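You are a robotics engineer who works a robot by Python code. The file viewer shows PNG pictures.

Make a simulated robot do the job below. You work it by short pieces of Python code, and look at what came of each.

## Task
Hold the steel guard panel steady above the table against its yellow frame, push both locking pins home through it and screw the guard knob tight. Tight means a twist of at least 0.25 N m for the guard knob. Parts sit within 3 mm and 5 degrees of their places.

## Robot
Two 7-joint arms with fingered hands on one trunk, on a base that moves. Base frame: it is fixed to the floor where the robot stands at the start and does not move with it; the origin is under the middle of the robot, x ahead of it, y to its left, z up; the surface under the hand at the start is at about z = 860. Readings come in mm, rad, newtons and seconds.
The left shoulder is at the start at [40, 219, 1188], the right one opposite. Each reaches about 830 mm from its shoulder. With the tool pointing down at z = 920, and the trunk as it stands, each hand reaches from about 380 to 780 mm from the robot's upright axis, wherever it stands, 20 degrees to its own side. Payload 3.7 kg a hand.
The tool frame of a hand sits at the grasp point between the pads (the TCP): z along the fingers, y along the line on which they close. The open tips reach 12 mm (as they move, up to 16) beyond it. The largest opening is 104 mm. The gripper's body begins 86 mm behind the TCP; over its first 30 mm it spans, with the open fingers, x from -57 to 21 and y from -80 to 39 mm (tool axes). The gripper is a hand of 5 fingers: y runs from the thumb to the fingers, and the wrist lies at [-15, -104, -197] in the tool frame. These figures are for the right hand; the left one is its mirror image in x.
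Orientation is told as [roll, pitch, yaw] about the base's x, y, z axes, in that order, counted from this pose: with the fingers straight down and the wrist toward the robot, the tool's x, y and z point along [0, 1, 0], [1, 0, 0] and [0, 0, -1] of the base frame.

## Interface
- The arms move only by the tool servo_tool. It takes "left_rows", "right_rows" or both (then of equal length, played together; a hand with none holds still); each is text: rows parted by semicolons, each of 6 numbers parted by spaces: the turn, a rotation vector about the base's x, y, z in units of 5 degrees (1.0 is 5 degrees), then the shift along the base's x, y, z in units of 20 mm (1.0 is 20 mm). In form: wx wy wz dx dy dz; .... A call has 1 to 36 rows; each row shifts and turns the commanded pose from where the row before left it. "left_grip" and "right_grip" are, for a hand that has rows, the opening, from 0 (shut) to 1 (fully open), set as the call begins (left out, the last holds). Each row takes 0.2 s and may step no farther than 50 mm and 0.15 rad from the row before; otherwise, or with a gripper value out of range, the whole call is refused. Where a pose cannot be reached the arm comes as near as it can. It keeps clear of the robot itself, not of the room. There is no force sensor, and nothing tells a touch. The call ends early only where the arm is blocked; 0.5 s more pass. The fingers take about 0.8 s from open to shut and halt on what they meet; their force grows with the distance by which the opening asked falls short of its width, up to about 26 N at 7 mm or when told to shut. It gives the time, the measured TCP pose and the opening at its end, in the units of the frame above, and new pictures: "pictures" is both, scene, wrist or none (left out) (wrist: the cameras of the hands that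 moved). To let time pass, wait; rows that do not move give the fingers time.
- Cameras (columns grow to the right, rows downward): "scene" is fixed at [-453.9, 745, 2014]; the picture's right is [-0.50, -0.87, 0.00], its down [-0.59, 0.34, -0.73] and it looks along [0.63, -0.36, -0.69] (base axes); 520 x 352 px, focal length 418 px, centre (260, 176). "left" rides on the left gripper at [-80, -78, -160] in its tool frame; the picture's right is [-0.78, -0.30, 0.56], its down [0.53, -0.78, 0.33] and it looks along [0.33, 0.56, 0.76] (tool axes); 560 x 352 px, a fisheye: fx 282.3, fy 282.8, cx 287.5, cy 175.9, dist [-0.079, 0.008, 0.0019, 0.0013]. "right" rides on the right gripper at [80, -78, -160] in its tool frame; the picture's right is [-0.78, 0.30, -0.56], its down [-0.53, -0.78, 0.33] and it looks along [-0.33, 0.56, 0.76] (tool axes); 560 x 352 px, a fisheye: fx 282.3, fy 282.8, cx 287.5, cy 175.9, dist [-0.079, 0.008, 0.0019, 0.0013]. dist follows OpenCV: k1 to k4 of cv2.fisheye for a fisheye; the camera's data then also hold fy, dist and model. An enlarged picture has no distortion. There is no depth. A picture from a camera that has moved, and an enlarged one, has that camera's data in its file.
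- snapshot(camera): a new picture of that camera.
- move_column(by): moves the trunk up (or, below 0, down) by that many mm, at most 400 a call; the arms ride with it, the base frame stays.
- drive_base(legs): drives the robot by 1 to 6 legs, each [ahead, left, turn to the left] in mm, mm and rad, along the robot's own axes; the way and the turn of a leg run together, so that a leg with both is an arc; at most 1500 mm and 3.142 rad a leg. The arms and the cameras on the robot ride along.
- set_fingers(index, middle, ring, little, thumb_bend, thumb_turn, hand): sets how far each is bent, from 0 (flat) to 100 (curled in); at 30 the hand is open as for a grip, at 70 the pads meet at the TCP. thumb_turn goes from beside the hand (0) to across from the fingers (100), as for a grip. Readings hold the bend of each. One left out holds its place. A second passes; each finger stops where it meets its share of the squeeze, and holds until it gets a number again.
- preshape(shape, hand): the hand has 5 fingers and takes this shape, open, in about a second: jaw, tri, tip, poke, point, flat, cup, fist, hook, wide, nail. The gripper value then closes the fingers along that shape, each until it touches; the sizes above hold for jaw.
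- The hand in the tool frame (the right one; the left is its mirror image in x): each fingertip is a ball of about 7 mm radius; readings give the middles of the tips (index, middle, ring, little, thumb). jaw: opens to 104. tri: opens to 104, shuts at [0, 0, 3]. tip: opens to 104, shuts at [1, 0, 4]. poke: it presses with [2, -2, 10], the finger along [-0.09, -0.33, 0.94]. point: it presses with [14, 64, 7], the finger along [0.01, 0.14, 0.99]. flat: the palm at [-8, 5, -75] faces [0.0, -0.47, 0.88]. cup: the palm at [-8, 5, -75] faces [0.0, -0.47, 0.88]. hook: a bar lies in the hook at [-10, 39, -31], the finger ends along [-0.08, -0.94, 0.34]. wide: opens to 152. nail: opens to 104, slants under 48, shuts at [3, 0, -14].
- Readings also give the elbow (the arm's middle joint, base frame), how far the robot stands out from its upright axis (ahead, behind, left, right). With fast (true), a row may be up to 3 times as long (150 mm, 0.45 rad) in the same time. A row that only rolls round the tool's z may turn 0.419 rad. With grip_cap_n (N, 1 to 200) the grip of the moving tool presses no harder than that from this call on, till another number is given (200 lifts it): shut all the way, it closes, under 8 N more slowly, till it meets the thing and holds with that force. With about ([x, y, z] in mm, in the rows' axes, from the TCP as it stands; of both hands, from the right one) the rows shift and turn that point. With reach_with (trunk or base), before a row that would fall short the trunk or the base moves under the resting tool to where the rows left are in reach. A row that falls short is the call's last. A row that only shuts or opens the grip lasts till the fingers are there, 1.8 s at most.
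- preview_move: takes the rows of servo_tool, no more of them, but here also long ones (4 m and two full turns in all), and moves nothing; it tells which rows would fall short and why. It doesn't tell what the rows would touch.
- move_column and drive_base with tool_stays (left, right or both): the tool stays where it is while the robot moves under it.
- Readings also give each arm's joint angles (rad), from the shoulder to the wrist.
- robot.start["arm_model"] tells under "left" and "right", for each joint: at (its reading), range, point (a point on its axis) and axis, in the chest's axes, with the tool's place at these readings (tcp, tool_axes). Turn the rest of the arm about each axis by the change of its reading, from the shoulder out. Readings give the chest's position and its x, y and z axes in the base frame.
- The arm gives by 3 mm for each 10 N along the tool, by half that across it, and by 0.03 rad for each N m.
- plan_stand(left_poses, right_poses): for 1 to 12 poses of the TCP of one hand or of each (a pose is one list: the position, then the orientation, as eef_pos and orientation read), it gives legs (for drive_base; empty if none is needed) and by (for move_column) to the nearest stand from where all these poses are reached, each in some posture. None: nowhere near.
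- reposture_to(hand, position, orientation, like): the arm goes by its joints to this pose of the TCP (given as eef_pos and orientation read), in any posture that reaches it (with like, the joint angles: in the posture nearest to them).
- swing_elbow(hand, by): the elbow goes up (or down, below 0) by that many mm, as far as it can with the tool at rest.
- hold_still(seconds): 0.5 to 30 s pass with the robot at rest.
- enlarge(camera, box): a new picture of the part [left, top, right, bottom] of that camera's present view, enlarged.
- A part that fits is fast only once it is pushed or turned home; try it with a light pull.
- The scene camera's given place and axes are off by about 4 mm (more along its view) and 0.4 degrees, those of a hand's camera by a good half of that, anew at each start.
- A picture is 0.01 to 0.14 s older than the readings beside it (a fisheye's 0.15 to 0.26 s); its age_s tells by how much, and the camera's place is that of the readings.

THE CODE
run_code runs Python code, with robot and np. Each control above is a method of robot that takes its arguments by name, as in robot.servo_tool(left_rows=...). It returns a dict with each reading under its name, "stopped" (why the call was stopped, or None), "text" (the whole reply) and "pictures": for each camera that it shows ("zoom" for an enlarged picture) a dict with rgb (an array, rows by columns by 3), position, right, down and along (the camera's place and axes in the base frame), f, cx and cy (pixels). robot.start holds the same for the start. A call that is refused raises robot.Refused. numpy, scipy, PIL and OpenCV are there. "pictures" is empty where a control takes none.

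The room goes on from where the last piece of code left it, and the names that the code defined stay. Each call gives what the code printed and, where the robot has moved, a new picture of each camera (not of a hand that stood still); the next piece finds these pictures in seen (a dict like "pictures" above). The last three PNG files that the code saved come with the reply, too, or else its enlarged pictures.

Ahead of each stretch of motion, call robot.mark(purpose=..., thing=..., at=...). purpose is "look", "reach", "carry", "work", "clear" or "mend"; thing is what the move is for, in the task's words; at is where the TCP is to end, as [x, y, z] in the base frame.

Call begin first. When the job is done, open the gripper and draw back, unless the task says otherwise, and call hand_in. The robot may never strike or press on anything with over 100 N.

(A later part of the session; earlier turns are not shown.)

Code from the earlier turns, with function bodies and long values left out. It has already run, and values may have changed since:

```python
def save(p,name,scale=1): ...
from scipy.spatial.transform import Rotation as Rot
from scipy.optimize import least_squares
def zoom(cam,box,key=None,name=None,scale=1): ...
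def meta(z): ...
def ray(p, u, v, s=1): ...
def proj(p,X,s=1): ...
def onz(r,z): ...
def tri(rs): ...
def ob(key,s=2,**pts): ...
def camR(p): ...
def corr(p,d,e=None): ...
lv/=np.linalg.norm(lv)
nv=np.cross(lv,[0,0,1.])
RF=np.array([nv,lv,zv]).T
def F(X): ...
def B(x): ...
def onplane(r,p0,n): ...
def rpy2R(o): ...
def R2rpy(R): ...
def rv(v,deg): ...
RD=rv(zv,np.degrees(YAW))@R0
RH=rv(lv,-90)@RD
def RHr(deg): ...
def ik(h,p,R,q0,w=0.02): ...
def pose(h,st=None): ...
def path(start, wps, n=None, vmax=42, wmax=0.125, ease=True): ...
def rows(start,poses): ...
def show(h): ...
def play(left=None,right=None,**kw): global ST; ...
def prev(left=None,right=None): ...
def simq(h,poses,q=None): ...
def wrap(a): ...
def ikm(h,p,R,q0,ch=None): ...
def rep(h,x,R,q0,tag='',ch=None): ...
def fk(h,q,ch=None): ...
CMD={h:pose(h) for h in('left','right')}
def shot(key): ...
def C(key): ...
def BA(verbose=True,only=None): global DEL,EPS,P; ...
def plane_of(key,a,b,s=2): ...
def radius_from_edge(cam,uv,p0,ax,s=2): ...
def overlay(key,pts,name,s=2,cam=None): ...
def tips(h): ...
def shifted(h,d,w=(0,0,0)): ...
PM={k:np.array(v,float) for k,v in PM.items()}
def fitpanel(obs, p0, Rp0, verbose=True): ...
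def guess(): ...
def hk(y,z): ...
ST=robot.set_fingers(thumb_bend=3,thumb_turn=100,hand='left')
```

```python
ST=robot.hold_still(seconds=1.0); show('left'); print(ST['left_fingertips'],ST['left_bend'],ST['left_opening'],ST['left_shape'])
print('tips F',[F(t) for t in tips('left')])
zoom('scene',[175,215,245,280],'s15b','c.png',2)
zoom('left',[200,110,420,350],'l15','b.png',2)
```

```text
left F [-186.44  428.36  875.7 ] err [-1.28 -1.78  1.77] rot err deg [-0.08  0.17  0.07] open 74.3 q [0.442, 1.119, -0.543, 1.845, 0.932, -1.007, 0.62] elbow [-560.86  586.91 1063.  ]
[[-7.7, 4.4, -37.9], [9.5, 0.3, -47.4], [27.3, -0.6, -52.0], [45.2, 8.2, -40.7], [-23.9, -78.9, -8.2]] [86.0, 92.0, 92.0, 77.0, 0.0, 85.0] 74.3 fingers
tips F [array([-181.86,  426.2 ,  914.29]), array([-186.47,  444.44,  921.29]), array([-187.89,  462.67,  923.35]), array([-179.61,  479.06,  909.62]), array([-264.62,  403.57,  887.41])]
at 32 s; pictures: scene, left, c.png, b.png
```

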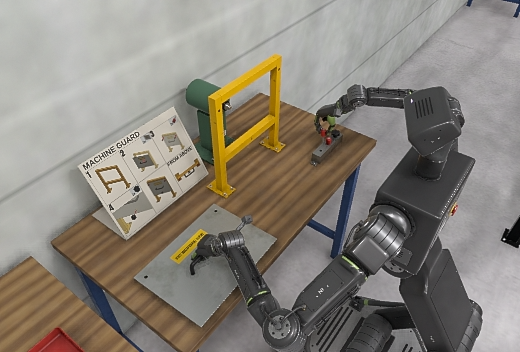

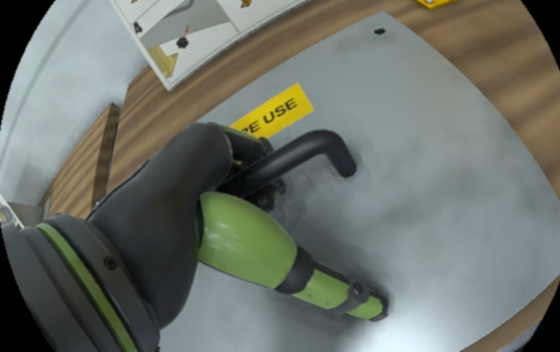

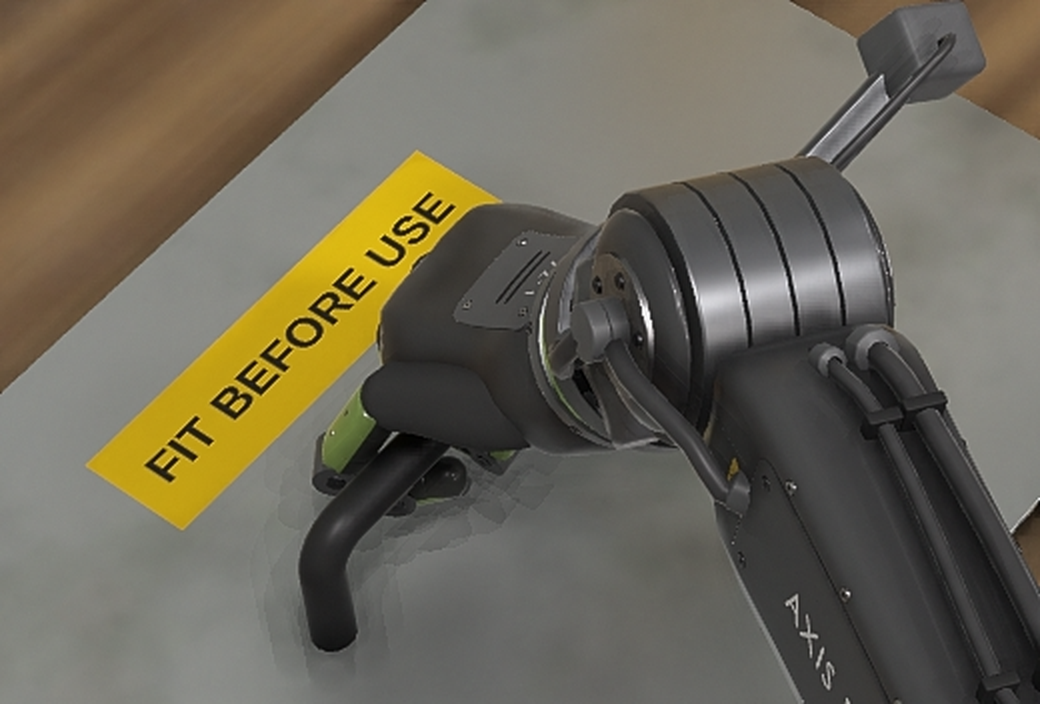

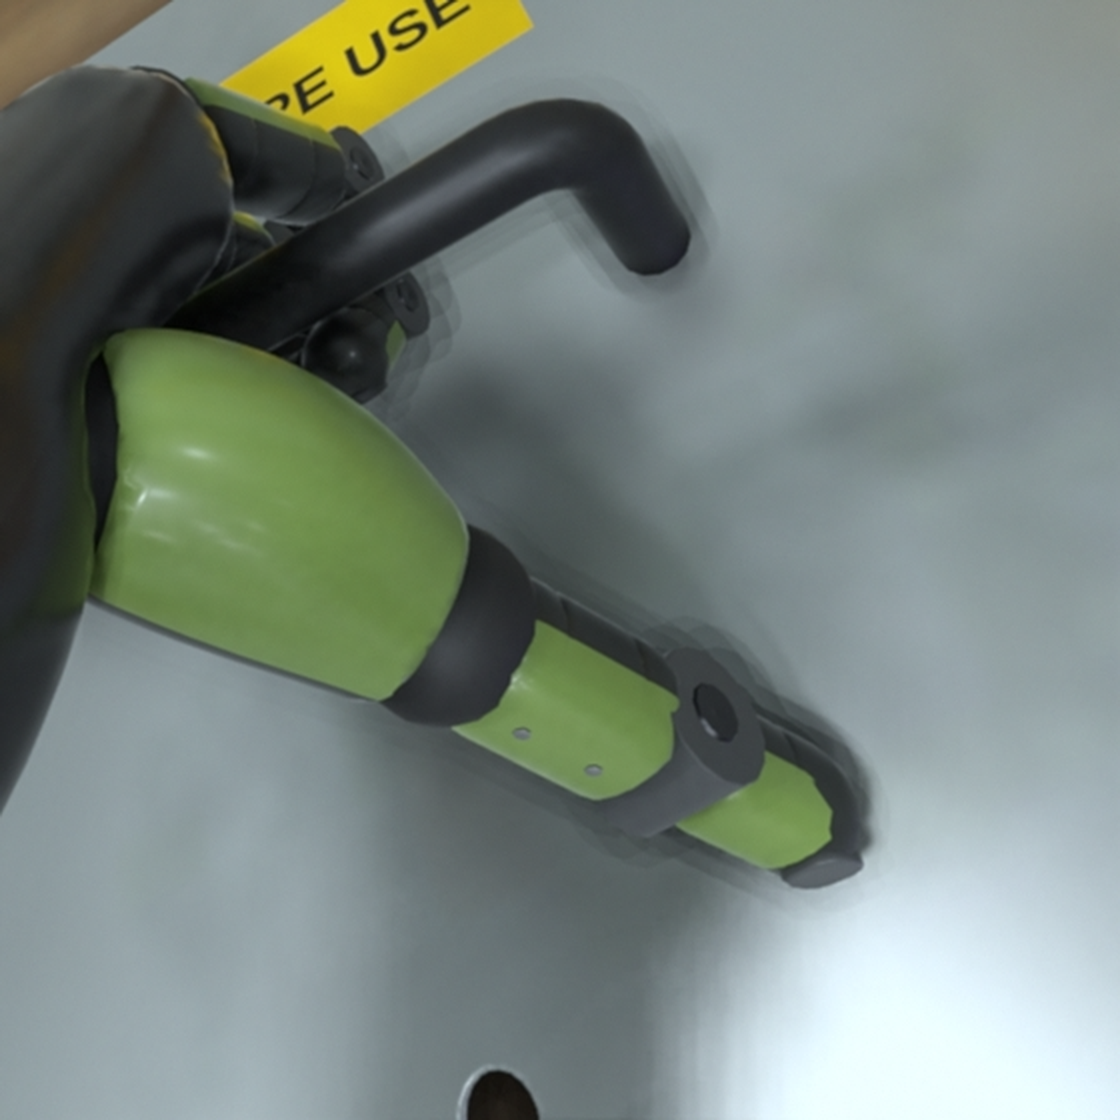

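```python
tp,tR=pose('left'); cl=C('l15')
def intool(uv,x,cam=cl):
    X=onplane(ray(cam,*uv,2),tp+tR@[x,0,0],tR[:,0]); return tR.T@(X-tp)
print('PIP',intool((360,162),-17),'DIP',intool((405,293),-16),'tip',intool((345,352),-7.7))
pp,pR=fitpanel([('s12','TL',160,441),('s12','hL',223,437),('s12','BL',501,690),('s12','BR',883,244),('s12','TR',566,68),('s15b','labTL',86,466),('s15b','labBL',183,529),('s15b','labTR',416,150),('l15','labBR',535,26)],B([-172,452,883]),rv(lv,90)@RF)
for x in (-60,-8,15,45): 
    l=x-15; print(x,tR.T@(pp+pR@[-44.5,l,0]-tp))
```

```text
PIP [-17.    45.32 -31.94] DIP [-16.    15.63 -30.79] tip [ -7.7    5.02 -41.53]
res [ 1.1 -0.9 -0.2 -0.3  0.6 -1.4  0.6  0.7 -1.2 -0.3 -1.4  0.2 -0.8  2.1  1.9 -0.4 -0.  -0.6]
centre F [-172.69  452.55  884.65] rot vs upright (n,l,z) deg [-1.22 89.96  1.14]
bar centre in tool [ 16.06  14.26 -56.31] rot in hand (n,l,z of panel) [ 0.18 -0.19  8.02]
-60 [-58.2   14.04 -45.84]
-8 [ -6.71  14.19 -53.09]
15 [ 16.06  14.26 -56.31]
45 [ 45.77  14.34 -60.49]
at 32 s; pictures: none, as the robot has not moved
```

```python
ST=robot.set_fingers(index=100,middle=100,ring=100,little=100,hand='left'); show('left'); print(ST['left_fingertips'],ST['left_bend'],ST['left_opening'],ST['left_shape'])
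print('tips F',[F(t) for t in tips('left')])
zoom('scene',[175,215,245,280],'s16b','c.png',2)
zoom('left',[200,110,420,350],'l16','b.png',2)
```

```text
left F [-187.63  429.64  875.4 ] err [-2.47 -0.5   1.47] rot err deg [-0.64  2.85 -1.18] open 71.5 q [0.48, 1.11, -0.553, 1.815, 0.997, -1.051, 0.564] elbow [-557.45  586.75 1063.5 ]
[[-5.8, -0.9, -43.4], [10.7, -3.7, -51.9], [25.7, -6.8, -59.0], [41.0, 3.0, -47.5], [1.3, -76.8, -6.6]] [90.0, 96.0, 97.0, 84.0, 0.0, 99.0] 71.5 fingers
tips F [array([-186.35,  430.4 ,  919.17]), array([-188.97,  447.97,  925.24]), array([-191.94,  463.84,  930.17]), array([-182.93,  477.31,  916.04]), array([-264.03,  431.37,  885.56])]
at 34 s; pictures: scene, c.png, b.png
```

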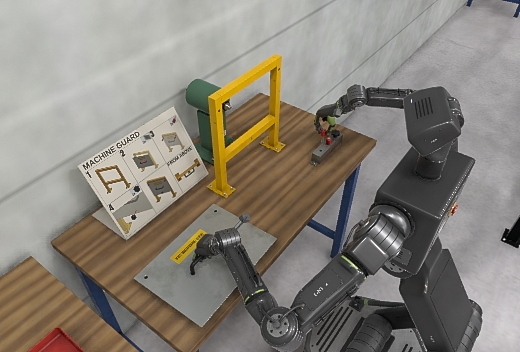

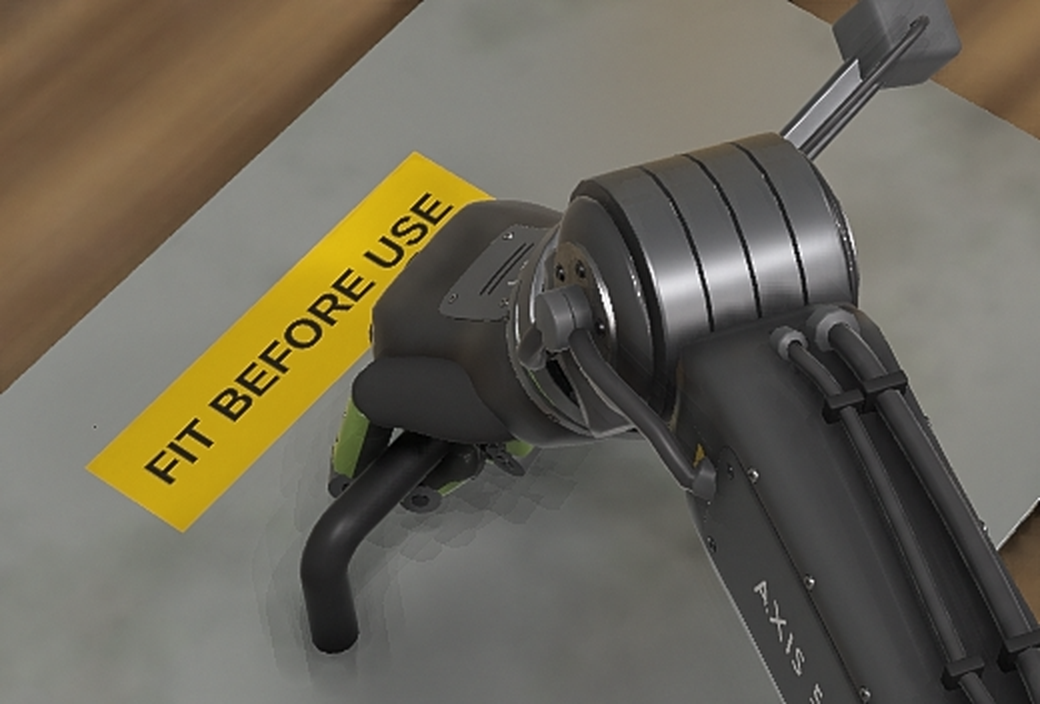

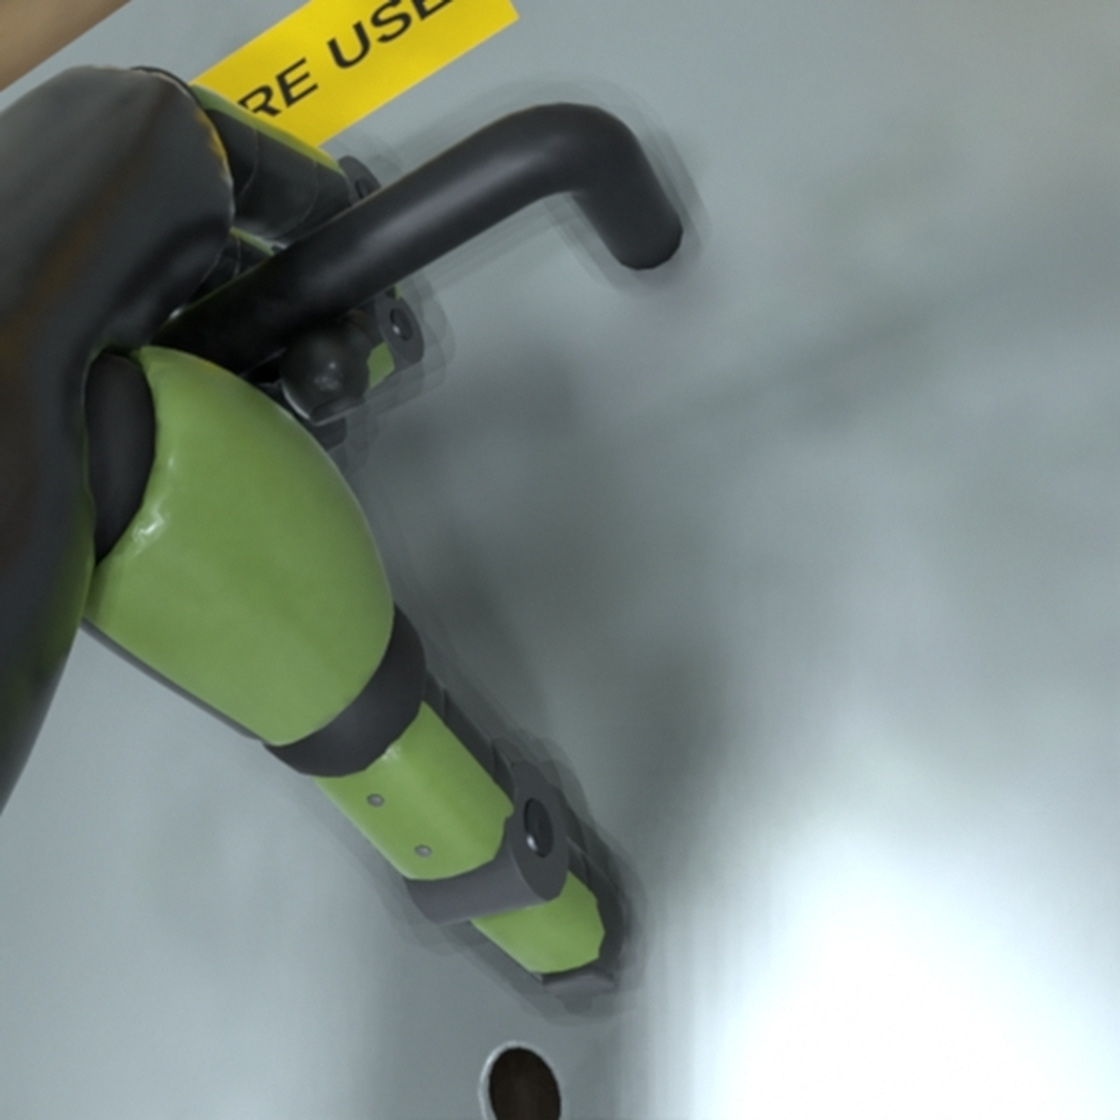

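```python
BT=np.array([16,13,-56.]); Rk0=rv(nv,-8)@RD
def hb(x,th):
    R=rv(lv,-th)@Rk0; return (B(x)-R@BT,R)
W1=[hb([-174,451,975],3),hb([-180,425,1030],20),hb([-180,370,1065],42)]
W2=[hb([-160,240,1100],72),hb([-115,80,1121],88),hb([-75,0,1121],88),hb([-46,0,1121],88)]
La=path(CMD['left'],W1,n=14); Lb=path(La[-1],W2,n=20)
prev(left=La+Lb)
q=simq('left',La); q=simq('left',Lb[:6],q);q=simq('left',Lb[6:12],q);q=simq('left',Lb[12:],q)
```

```text
every row is in reach
left fingertips at the last pose, as now bent (base frame): [[652.0, 102.0, 1109.0], [640.0, 115.0, 1107.0], [628.0, 128.0, 1103.0], [635.0, 146.0, 1112.0], [683.0, 117.0, 1030.0]]
left [-154.04  346.36 1016.75] q [ 0.2   0.95 -0.29  2.22  0.13 -0.79  0.98] err 0.0 elbow [-582.65  561.81 1006.89] wrist [-360.95  388.62 1090.45]
left [-123.3   247.78 1061.02] q [ 0.22  0.44 -0.38  2.14 -0.52 -0.58  0.96] err 0.0 elbow [-557.05  436.33  909.93] wrist [-342.47  290.04 1046.6 ]
left [ -82.66  114.17 1099.47] q [ 0.31 -0.09 -0.41  1.77 -1.57 -0.28  1.49] err 0.0 elbow [-526.4   270.15  893.71] wrist [-288.09  156.43 1021.77]
left [   6.74  -23.64 1106.15] q [ 0.82 -0.26 -0.74  0.92 -1.99 -0.75  2.14] err 0.0 elbow [-409.17  213.    991.13] wrist [-189.96   18.65 1008.45]
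at 34 s; pictures: scene
```

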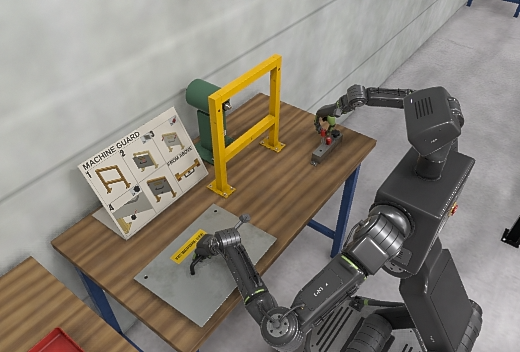

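```python
robot.mark(purpose='carry',thing='steel guard panel',at=W2[-1][0].round().tolist())
play(left=La)
print(ST['left_fingertips'],ST['left_bend'])
zoom('scene',[135,130,295,290],'s17','a.png',2)
zoom('left',[200,110,420,350],'l17','b.png',2)
zoom('left',[270,0,430,150],'l17b','c.png',2)
```

```text
left F [-154.33  345.71 1017.1 ] err [-0.29 -0.65  0.35] rot err deg [-0.57  0.29  0.07] open 68.6 q [0.211, 0.983, -0.307, 2.243, 0.122, -0.799, 1.026] elbow [-582.99  564.87 1015.  ]
stopped None clock 37.0 chest [21.8, -46.8, 1186.8]
[[-5.7, -0.6, -42.4], [9.5, -2.1, -52.9], [24.7, -10.7, -64.2], [39.5, -7.1, -62.8], [-13.8, -75.3, -5.8]] [90.0, 97.0, 100.0, 97.0, 6.0, 95.0]
at 37 s; pictures: scene, left, a.png, b.png, c.png
```

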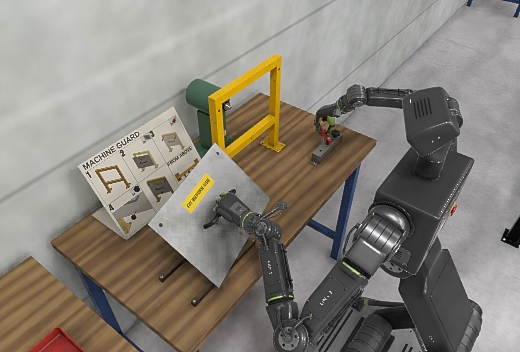

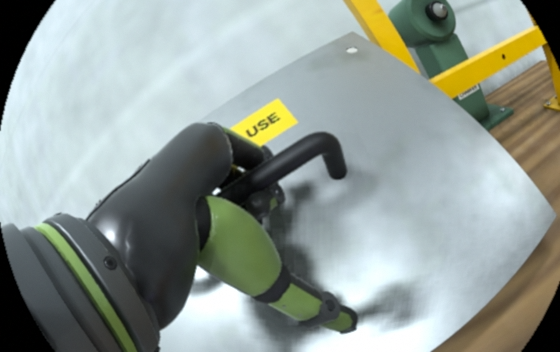

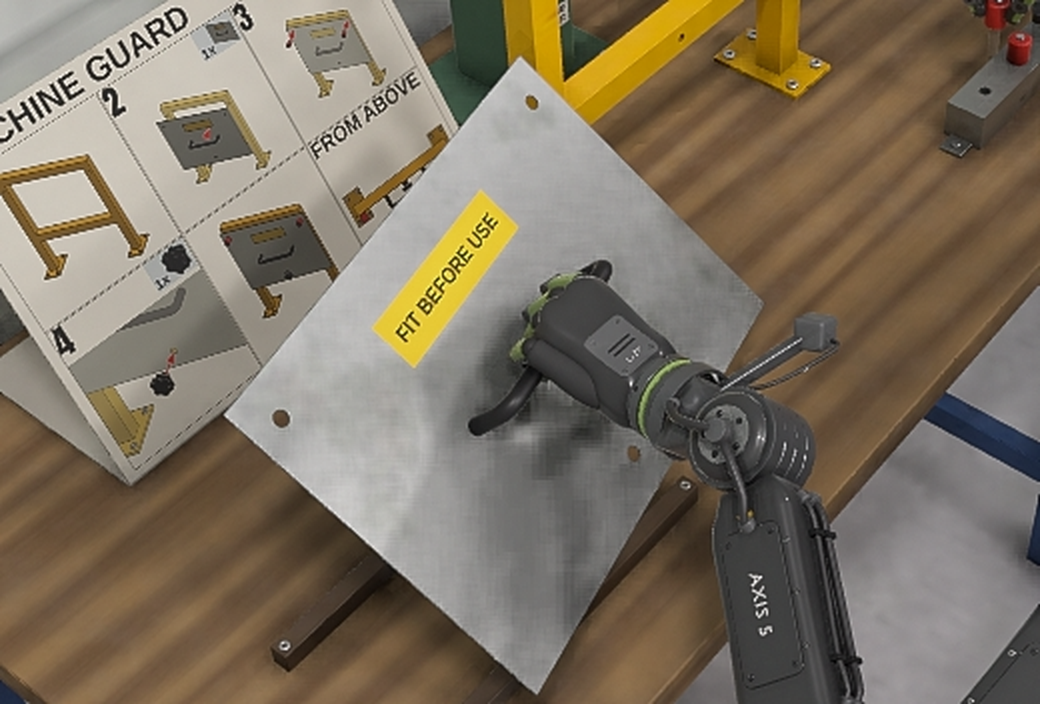

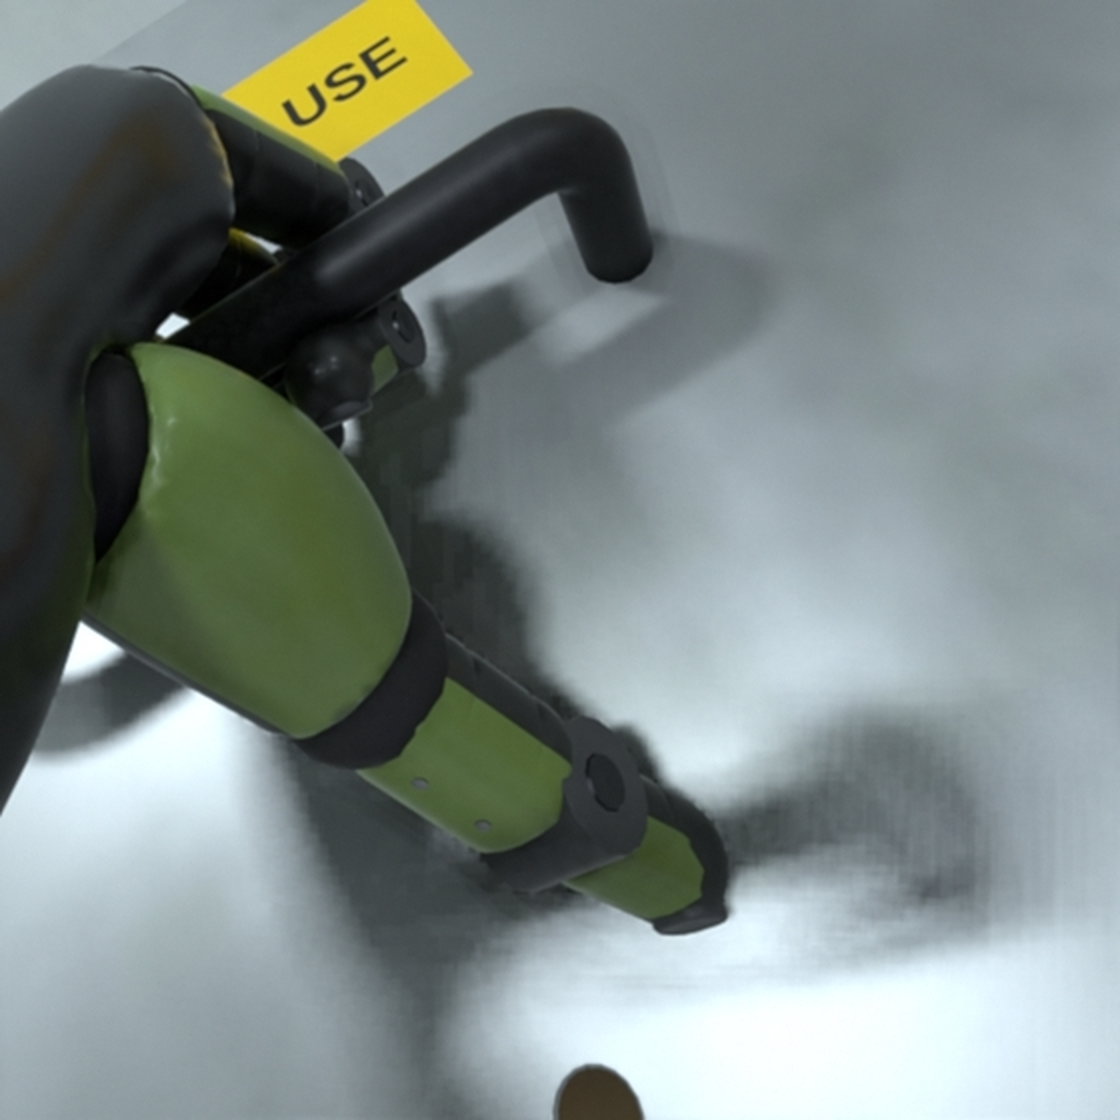

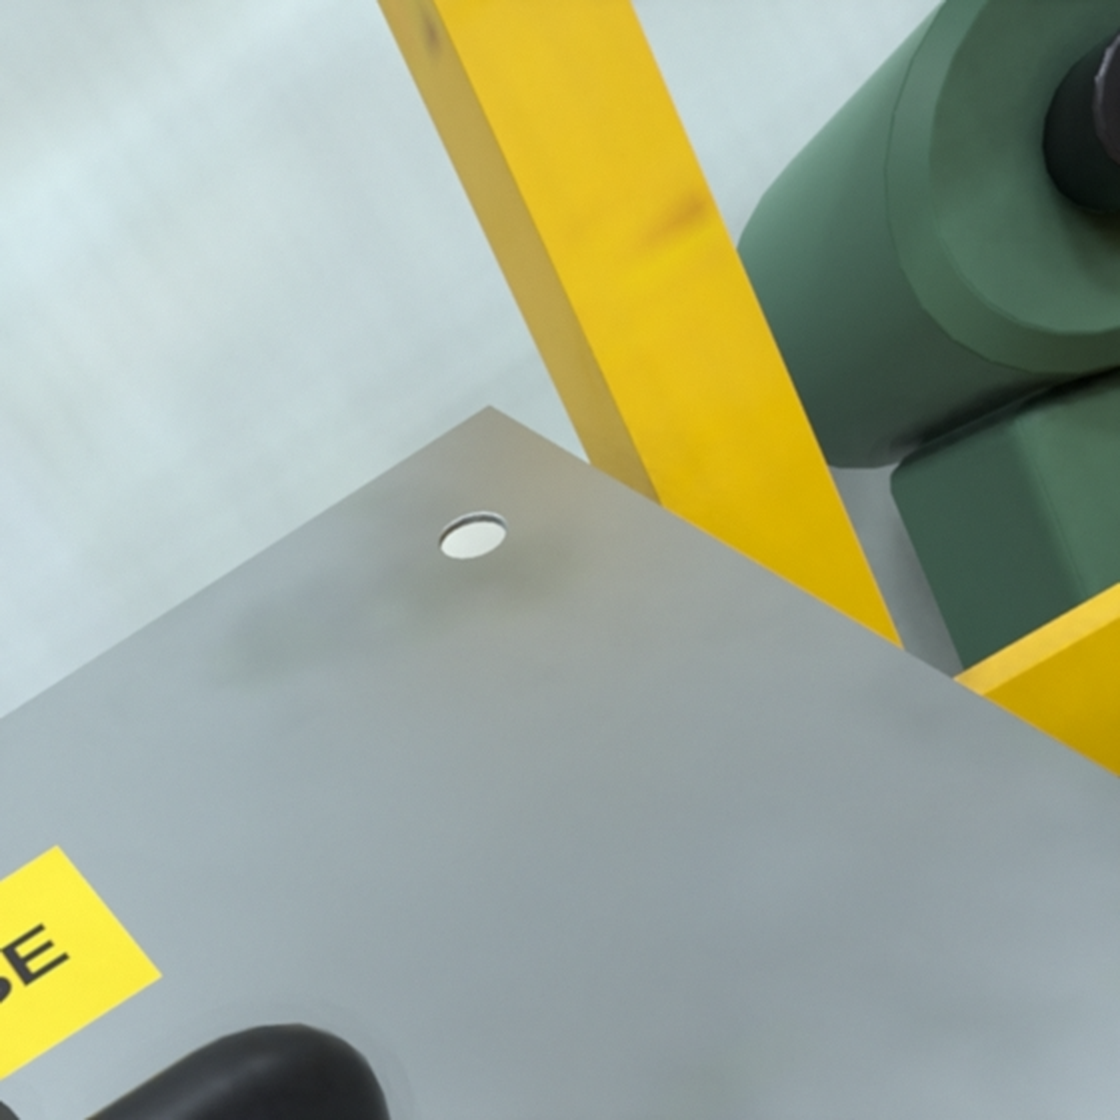

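```python
def fitpanel(obs,p0,Rp0,verbose=True):
    cs={k:C(k) for k in {o[0] for o in obs}}
    def res(x):
        R=Rot.from_rotvec(x[3:]).as_matrix()@Rp0
        return np.concatenate([proj(cs[k],p0+x[:3]+R@PM[n],2)-[u+.5,v+.5] for k,n,u,v in obs])
    s=least_squares(res,np.zeros(6),x_scale=[1,1,1,.01,.01,.01])
    p=p0+s.x[:3];R=Rot.from_rotvec(s.x[3:]).as_matrix()@Rp0
    if verbose:
        print('res',s.fun.round(1))
        tp,tR=pose('left')
        print(' centre F',F(p),'rot vs upright (n,l,z) deg',np.degrees(Rot.from_matrix(RF.T@R).as_rotvec()))
        print(' bar centre in tool',tR.T@(p+R@[-44.5,0,0]-tp),'rot in hand (n,l,z of panel)',np.degrees(Rot.from_matrix((tR@RH.T@RF).T@R).as_rotvec()))
    return p,R
def guess(): 
    tp,tR=pose('left'); return tp+tR@[16,13,-11],tR@RH.T@RF
zoom('left',[470,150,560,260],'l17c','a.png',2)
zoom('left',[440,10,560,130],'l17d','b.png',2)
so=[('s17','TL',225,415),('s17','hL',280.5,418),('s17','BL',538,695),('s17','BR',765,303),('s17','TR',520,57),('s17','hR',532,102),('s17','hK',633,453),('s17','labTL',371,329),('s17','labBL',413,369),('s17','labTR',481,189),('s17','labBR',519,229)]
fitpanel(so,*guess());
```

```text
res [-0.   0.   0.3  0.8 -0.6 -1.3 -0.2  0.9 -0.  -0.5 -0.   0.1  1.4  1.3 -0.2  0.2  0.3 -0.2 -0.7  0.5 -0.2 -1.8]
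 centre F [-151.54  372.17 1027.56] rot vs upright (n,l,z) deg [-6.1  47.4  11.85]
 bar centre in tool [ 12.62   9.23 -52.41] rot in hand (n,l,z of panel) [-9.64 -1.42 16.44]
at 37 s; pictures: a.png, b.png
```

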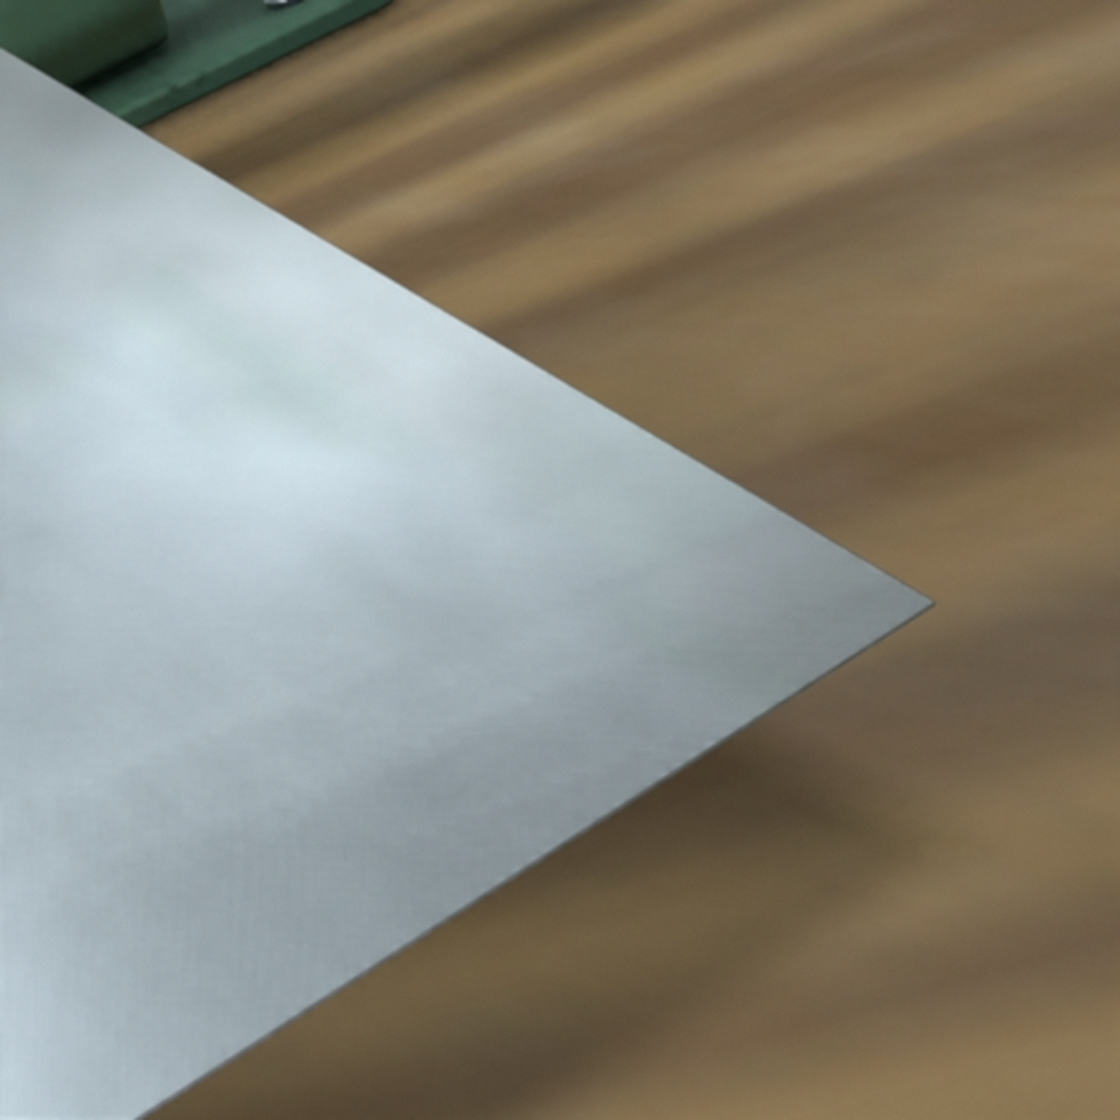

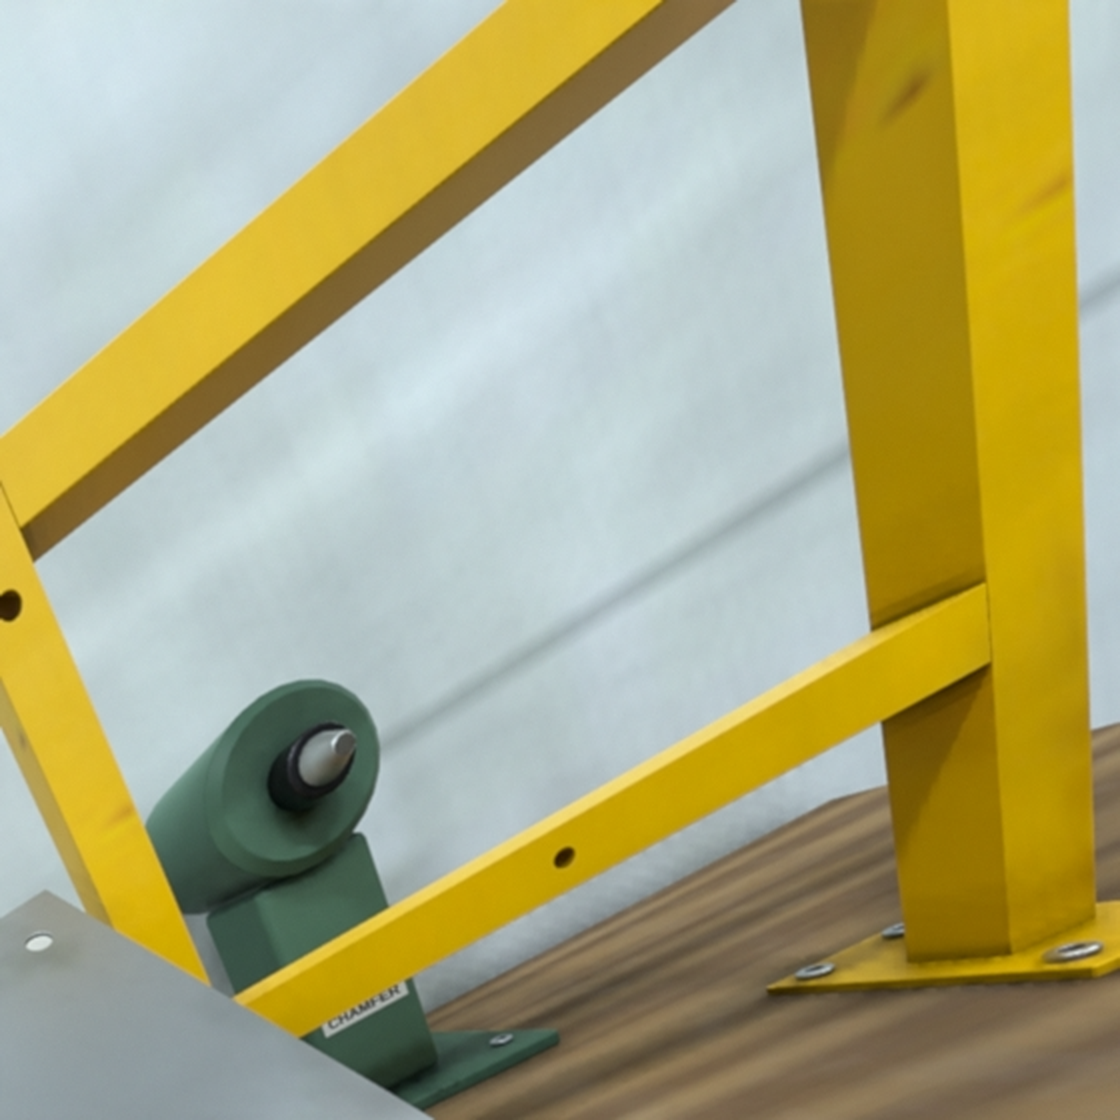

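```python
ob('l17d',hL=(9,606),hK=(564,857.5))
ob('s17',hK=(682,36.5),bRfl=(793,83))
BA(only=['hL','hR','hK','pin2','knob'])
lo=[('l17b','hR',473.5,535),('l17b','TR',490,404),('l17b','labTR',58,845),('l17b','labBR',163,975),('l17c','BR',935,602),('l17','labBR',474,71)]
fitpanel(so,*guess());fitpanel(lo,*guess());pp,pR=fitpanel(so+lo,*guess())
for k in ('TL','TR','BL','BR'): print(k,F(pp+pR@PM[k]))
```

```text
[[-2.72  0.14  7.13  0.21 -0.24 -0.34]
 [-0.77  1.   -1.13  0.21  0.14  0.05]
 [-1.29 -0.43 -0.02  0.06 -0.17 -0.02]]
l [-0.02 -0.08  0.1 ] [-0.02 -0.02 -0.02]
l [-0.4  -0.18 -0.15] [-0.03  0.04 -0.  ]
l [0.18 0.48 0.43] [ 0.07 -0.06  0.01]
l [ 0.01 -0.19 -0.32] [ 0.01  0.04 -0.03]
r [ 0.14  0.51 -0.8 ] [0.07 0.03 0.01]
r [-0.02 -0.05  0.53] [-0.01 -0.06  0.02]
r [-0.27 -0.27  0.13] [-0.02  0.04 -0.02]
r [-0.01 -0.02 -0.27] [ 0.02  0.01 -0.01]
r [ 0.34 -0.09  0.24] [-0.03 -0.04  0.01]
rms 0.3243217331599544 [('r_frame', 'tip', array([-0.8,  1.3])), ('r_panel', 'topRj', array([ 0.3, -1.3]))]
hK [  -1.36    1.48 1011.33]
hL [  -2.57  171.22 1231.83]
hR [  -2.27 -168.39 1232.  ]
knob [-191.73 -337.87  925.24]
pin2 [-191.44 -278.48  928.34]
res [-0.   0.   0.3  0.8 -0.6 -1.3 -0.2  0.9 -0.  -0.5 -0.   0.1  1.4  1.3 -0.2  0.2  0.3 -0.2 -0.7  0.5 -0.2 -1.8]
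 centre F [-151.34  372.53 1027.64] rot vs upright (n,l,z) deg [-6.12 47.4  11.88]
 bar centre in tool [ 12.97   9.44 -52.38] rot in hand (n,l,z of panel) [-9.66 -1.42 16.46]
res [-1.5 -1.6 -2.   1.4  3.1  0.   0.3 -1.3  0.1  1.  -0.3  0.3]
 centre F [-149.07  374.67 1030.21] rot vs upright (n,l,z) deg [-5.83 48.09 11.21]
 bar centre in tool [ 15.39  13.31 -53.21] rot in hand (n,l,z of panel) [-9.18 -0.71 15.98]
res [-0.2 -1.1  0.2 -0.3  0.1 -1.8 -1.   0.5 -1.2 -1.2 -1.1 -0.6  1.3  0.6 -0.5 -0.8  0.1 -1.2 -1.5 -0.4 -0.9 -2.6 -2.  -1.8 -4.5  1.   1.5 -0.7  2.6 -0.2  0.6
  2.   1.3  1.1]
 centre F [-152.05  373.44 1029.79] rot vs upright (n,l,z) deg [-6.   47.43 12.2 ]
 bar centre in tool [ 13.32  10.4  -54.5 ] rot in hand (n,l,z of panel) [-9.69 -1.38 16.8 ]
TL [ -95.72  586.82 1122.18]
TR [  -7.13  209.08 1125.81]
BL [-296.97  537.81  933.78]
BR [-208.38  160.07  937.4 ]
at 37 s; pictures: none, as the robot has not moved
```

```python
def setinhand(pp,pR):
    global INH
    tp,tR=CMD['left']; INH=(tR.T@(pp-tp),tR.T@pR)   # relative to the commanded pose
def hp(x,rot):
    R=RF@Rot.from_rotvec(np.radians(np.array(rot,float))).as_matrix()
    tR=R@INH[1].T; return (B(x)-tR@INH[0],tR)
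setinhand(pp,pR)
W=[hp([-156,345,1052],[-2,35,3]),hp([-140,220,1100],[0,14,0]),hp([-95,70,1120],[0,3,0]),hp([-60,1.4,1121.3],[0,2,0])]
Lb=path(CMD['left'],W,n=22)
mx=[max(F(p+R@(INH[0]+INH[1]@PM[k]))[0] for k in('TL','TR','BL','BR')) for p,R in Lb]; print(np.round(mx))
mz=[min(F(p+R@(INH[0]+INH[1]@PM[k]))[2] for k in('TL','TR','BL','BR')) for p,R in Lb]; print(np.round(mz))
prev(left=Lb)
q=simq('left',Lb[:6]);q=simq('left',Lb[6:12],q);q=simq('left',Lb[12:],q)
```

```text
[ -14.  -28.  -42.  -55.  -67.  -76.  -83.  -90.  -96. -102. -106. -105. -103. -101.  -98.  -95.  -91.  -86.  -77.  -68.  -59.  -55.]
[933. 931. 931. 933. 935. 938. 944. 950. 956. 962. 965. 968. 972. 974. 977. 978. 980. 980. 981. 981. 981. 981.]
every row is in reach
left fingertips at the last pose, as now bent (base frame): [[593.0, 82.0, 1109.0], [581.0, 97.0, 1110.0], [568.0, 112.0, 1106.0], [568.0, 125.0, 1112.0], [623.0, 90.0, 1032.0]]
left [-157.94  299.9  1047.51] q [ 0.1   0.84 -0.25  2.22 -0.14 -0.44  0.97] err 0.0 elbow [-596.92  539.49  974.52] wrist [-367.05  378.32 1060.07]
left [-132.74  166.05 1089.94] q [ 0.25  0.32 -0.43  2.08 -0.56 -0.28  0.78] err 0.0 elbow [-545.25  397.58  897.06] wrist [-331.92  253.75 1038.28]
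left [ -56.16  -24.39 1106.2 ] q [ 0.46 -0.35 -0.39  1.4   0.16  0.19 -0.51] err 0.0 elbow [-492.13  190.05  930.16] wrist [-243.46   63.37 1021.01]
at 37 s; pictures: scene
```

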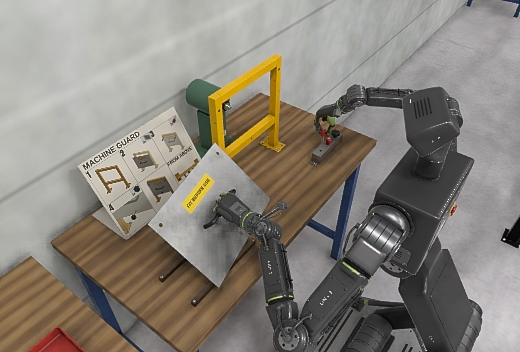

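```python
play(left=Lb)
print(ST['left_fingertips'],ST['left_bend'])
zoom('scene',[190,45,350,205],'s18','a.png',2)
zoom('left',[200,110,420,350],'l18','b.png',2)
zoom('left',[270,0,430,150],'l18b','c.png',2)
```

```text
left F [ -56.4   -27.86 1106.4 ] err [-0.23 -3.48  0.2 ] rot err deg [-0.62  0.16 -0.16] open 69.7 q [0.873, 0.089, -1.147, 1.412, -1.41, -0.775, 1.784] elbow [-392.68  318.2   991.7 ]
stopped None clock 43.0 chest [23.1, -50.0, 1187.8]
[[-5.9, -1.7, -43.3], [10.2, -3.9, -53.3], [25.4, -10.9, -65.1], [39.1, -7.5, -63.9], [4.2, -77.6, -8.9]] [90.0, 97.0, 100.0, 98.0, 0.0, 100.0]
at 43 s; pictures: scene, left, a.png, b.png, c.png
```

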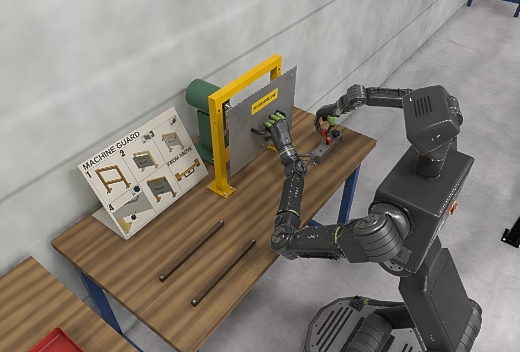

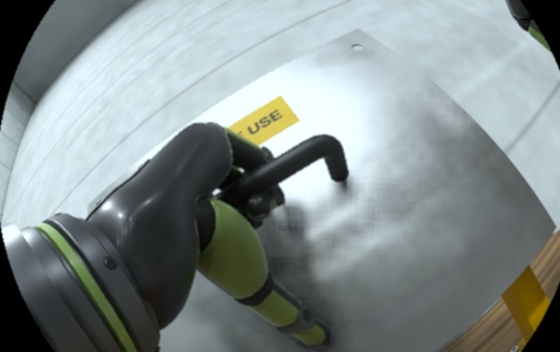

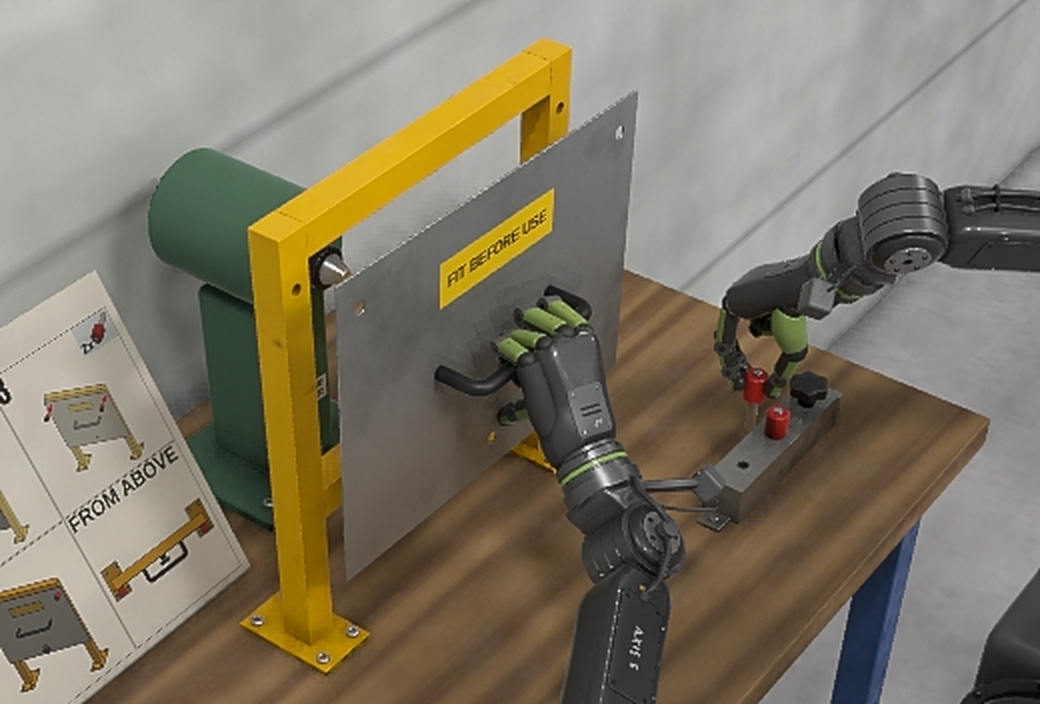

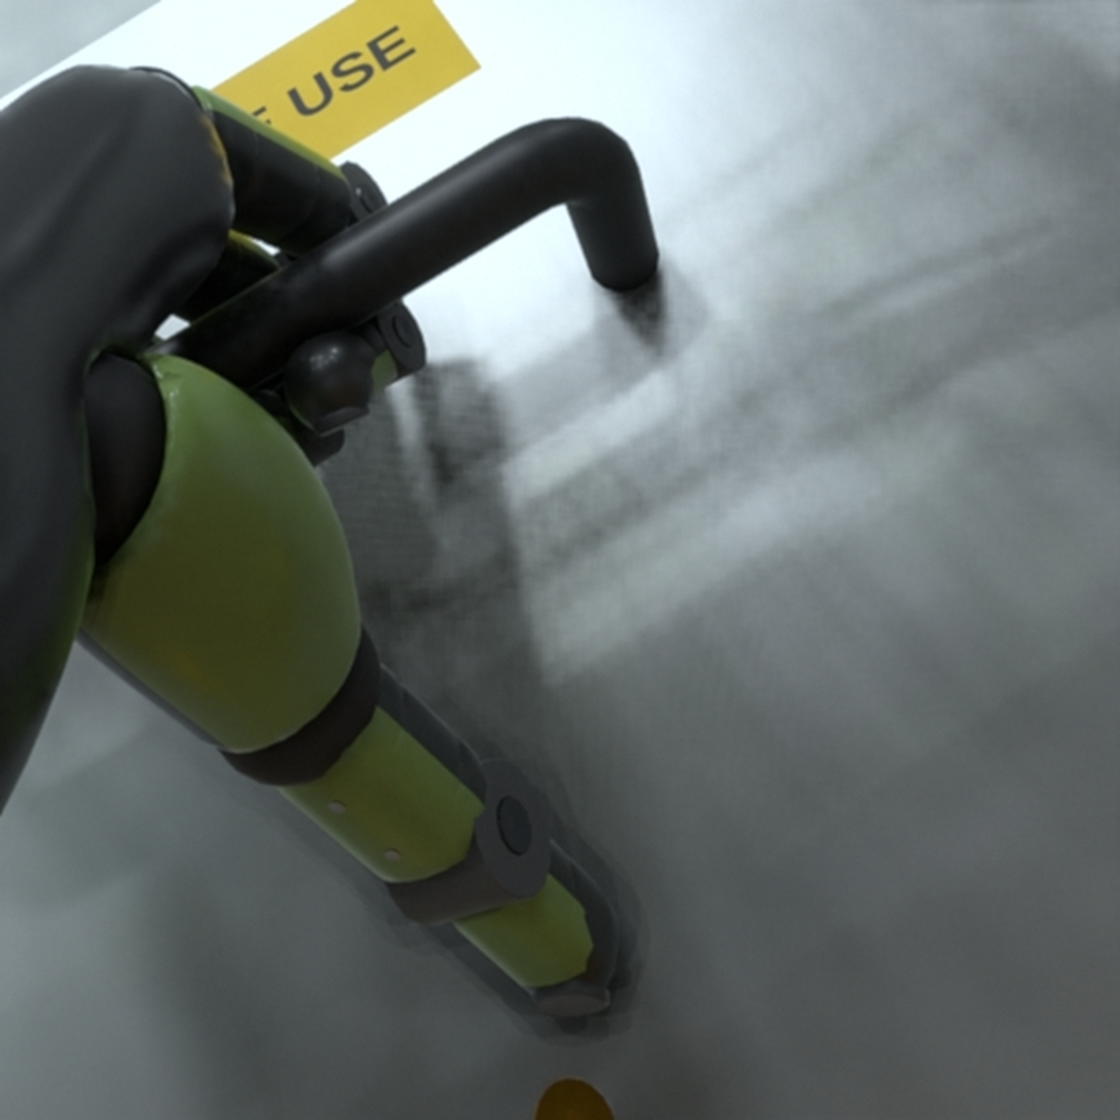

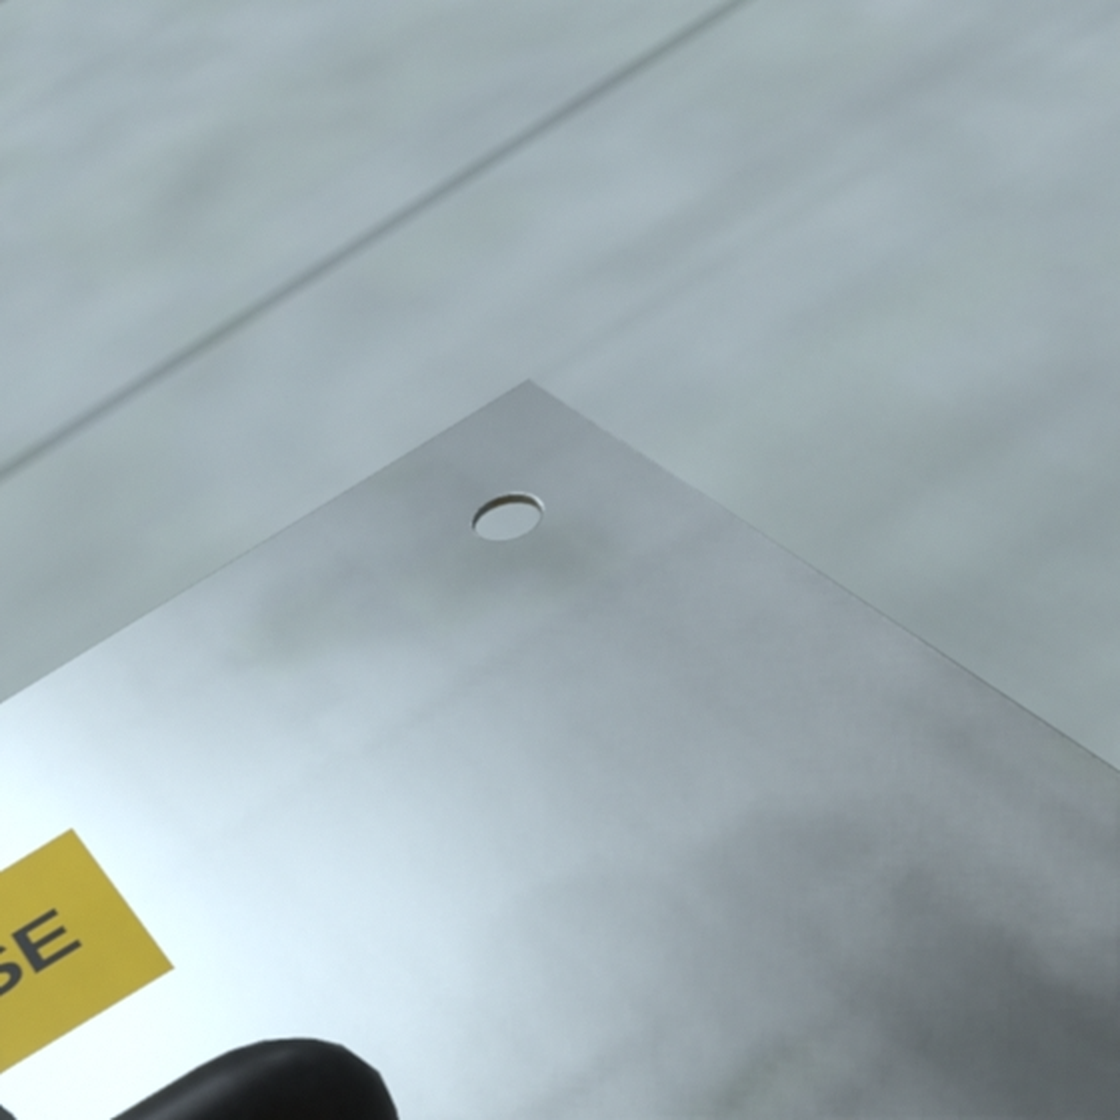

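```python
zoom('scene',[208,72,268,130],'s18L','a.png',2)
zoom('scene',[250,50,310,108],'s18R','b.png',2)
zoom('scene',[210,128,275,186],'s18K','c.png',2)
```

```text
at 43 s; pictures: a.png, b.png, c.png
```

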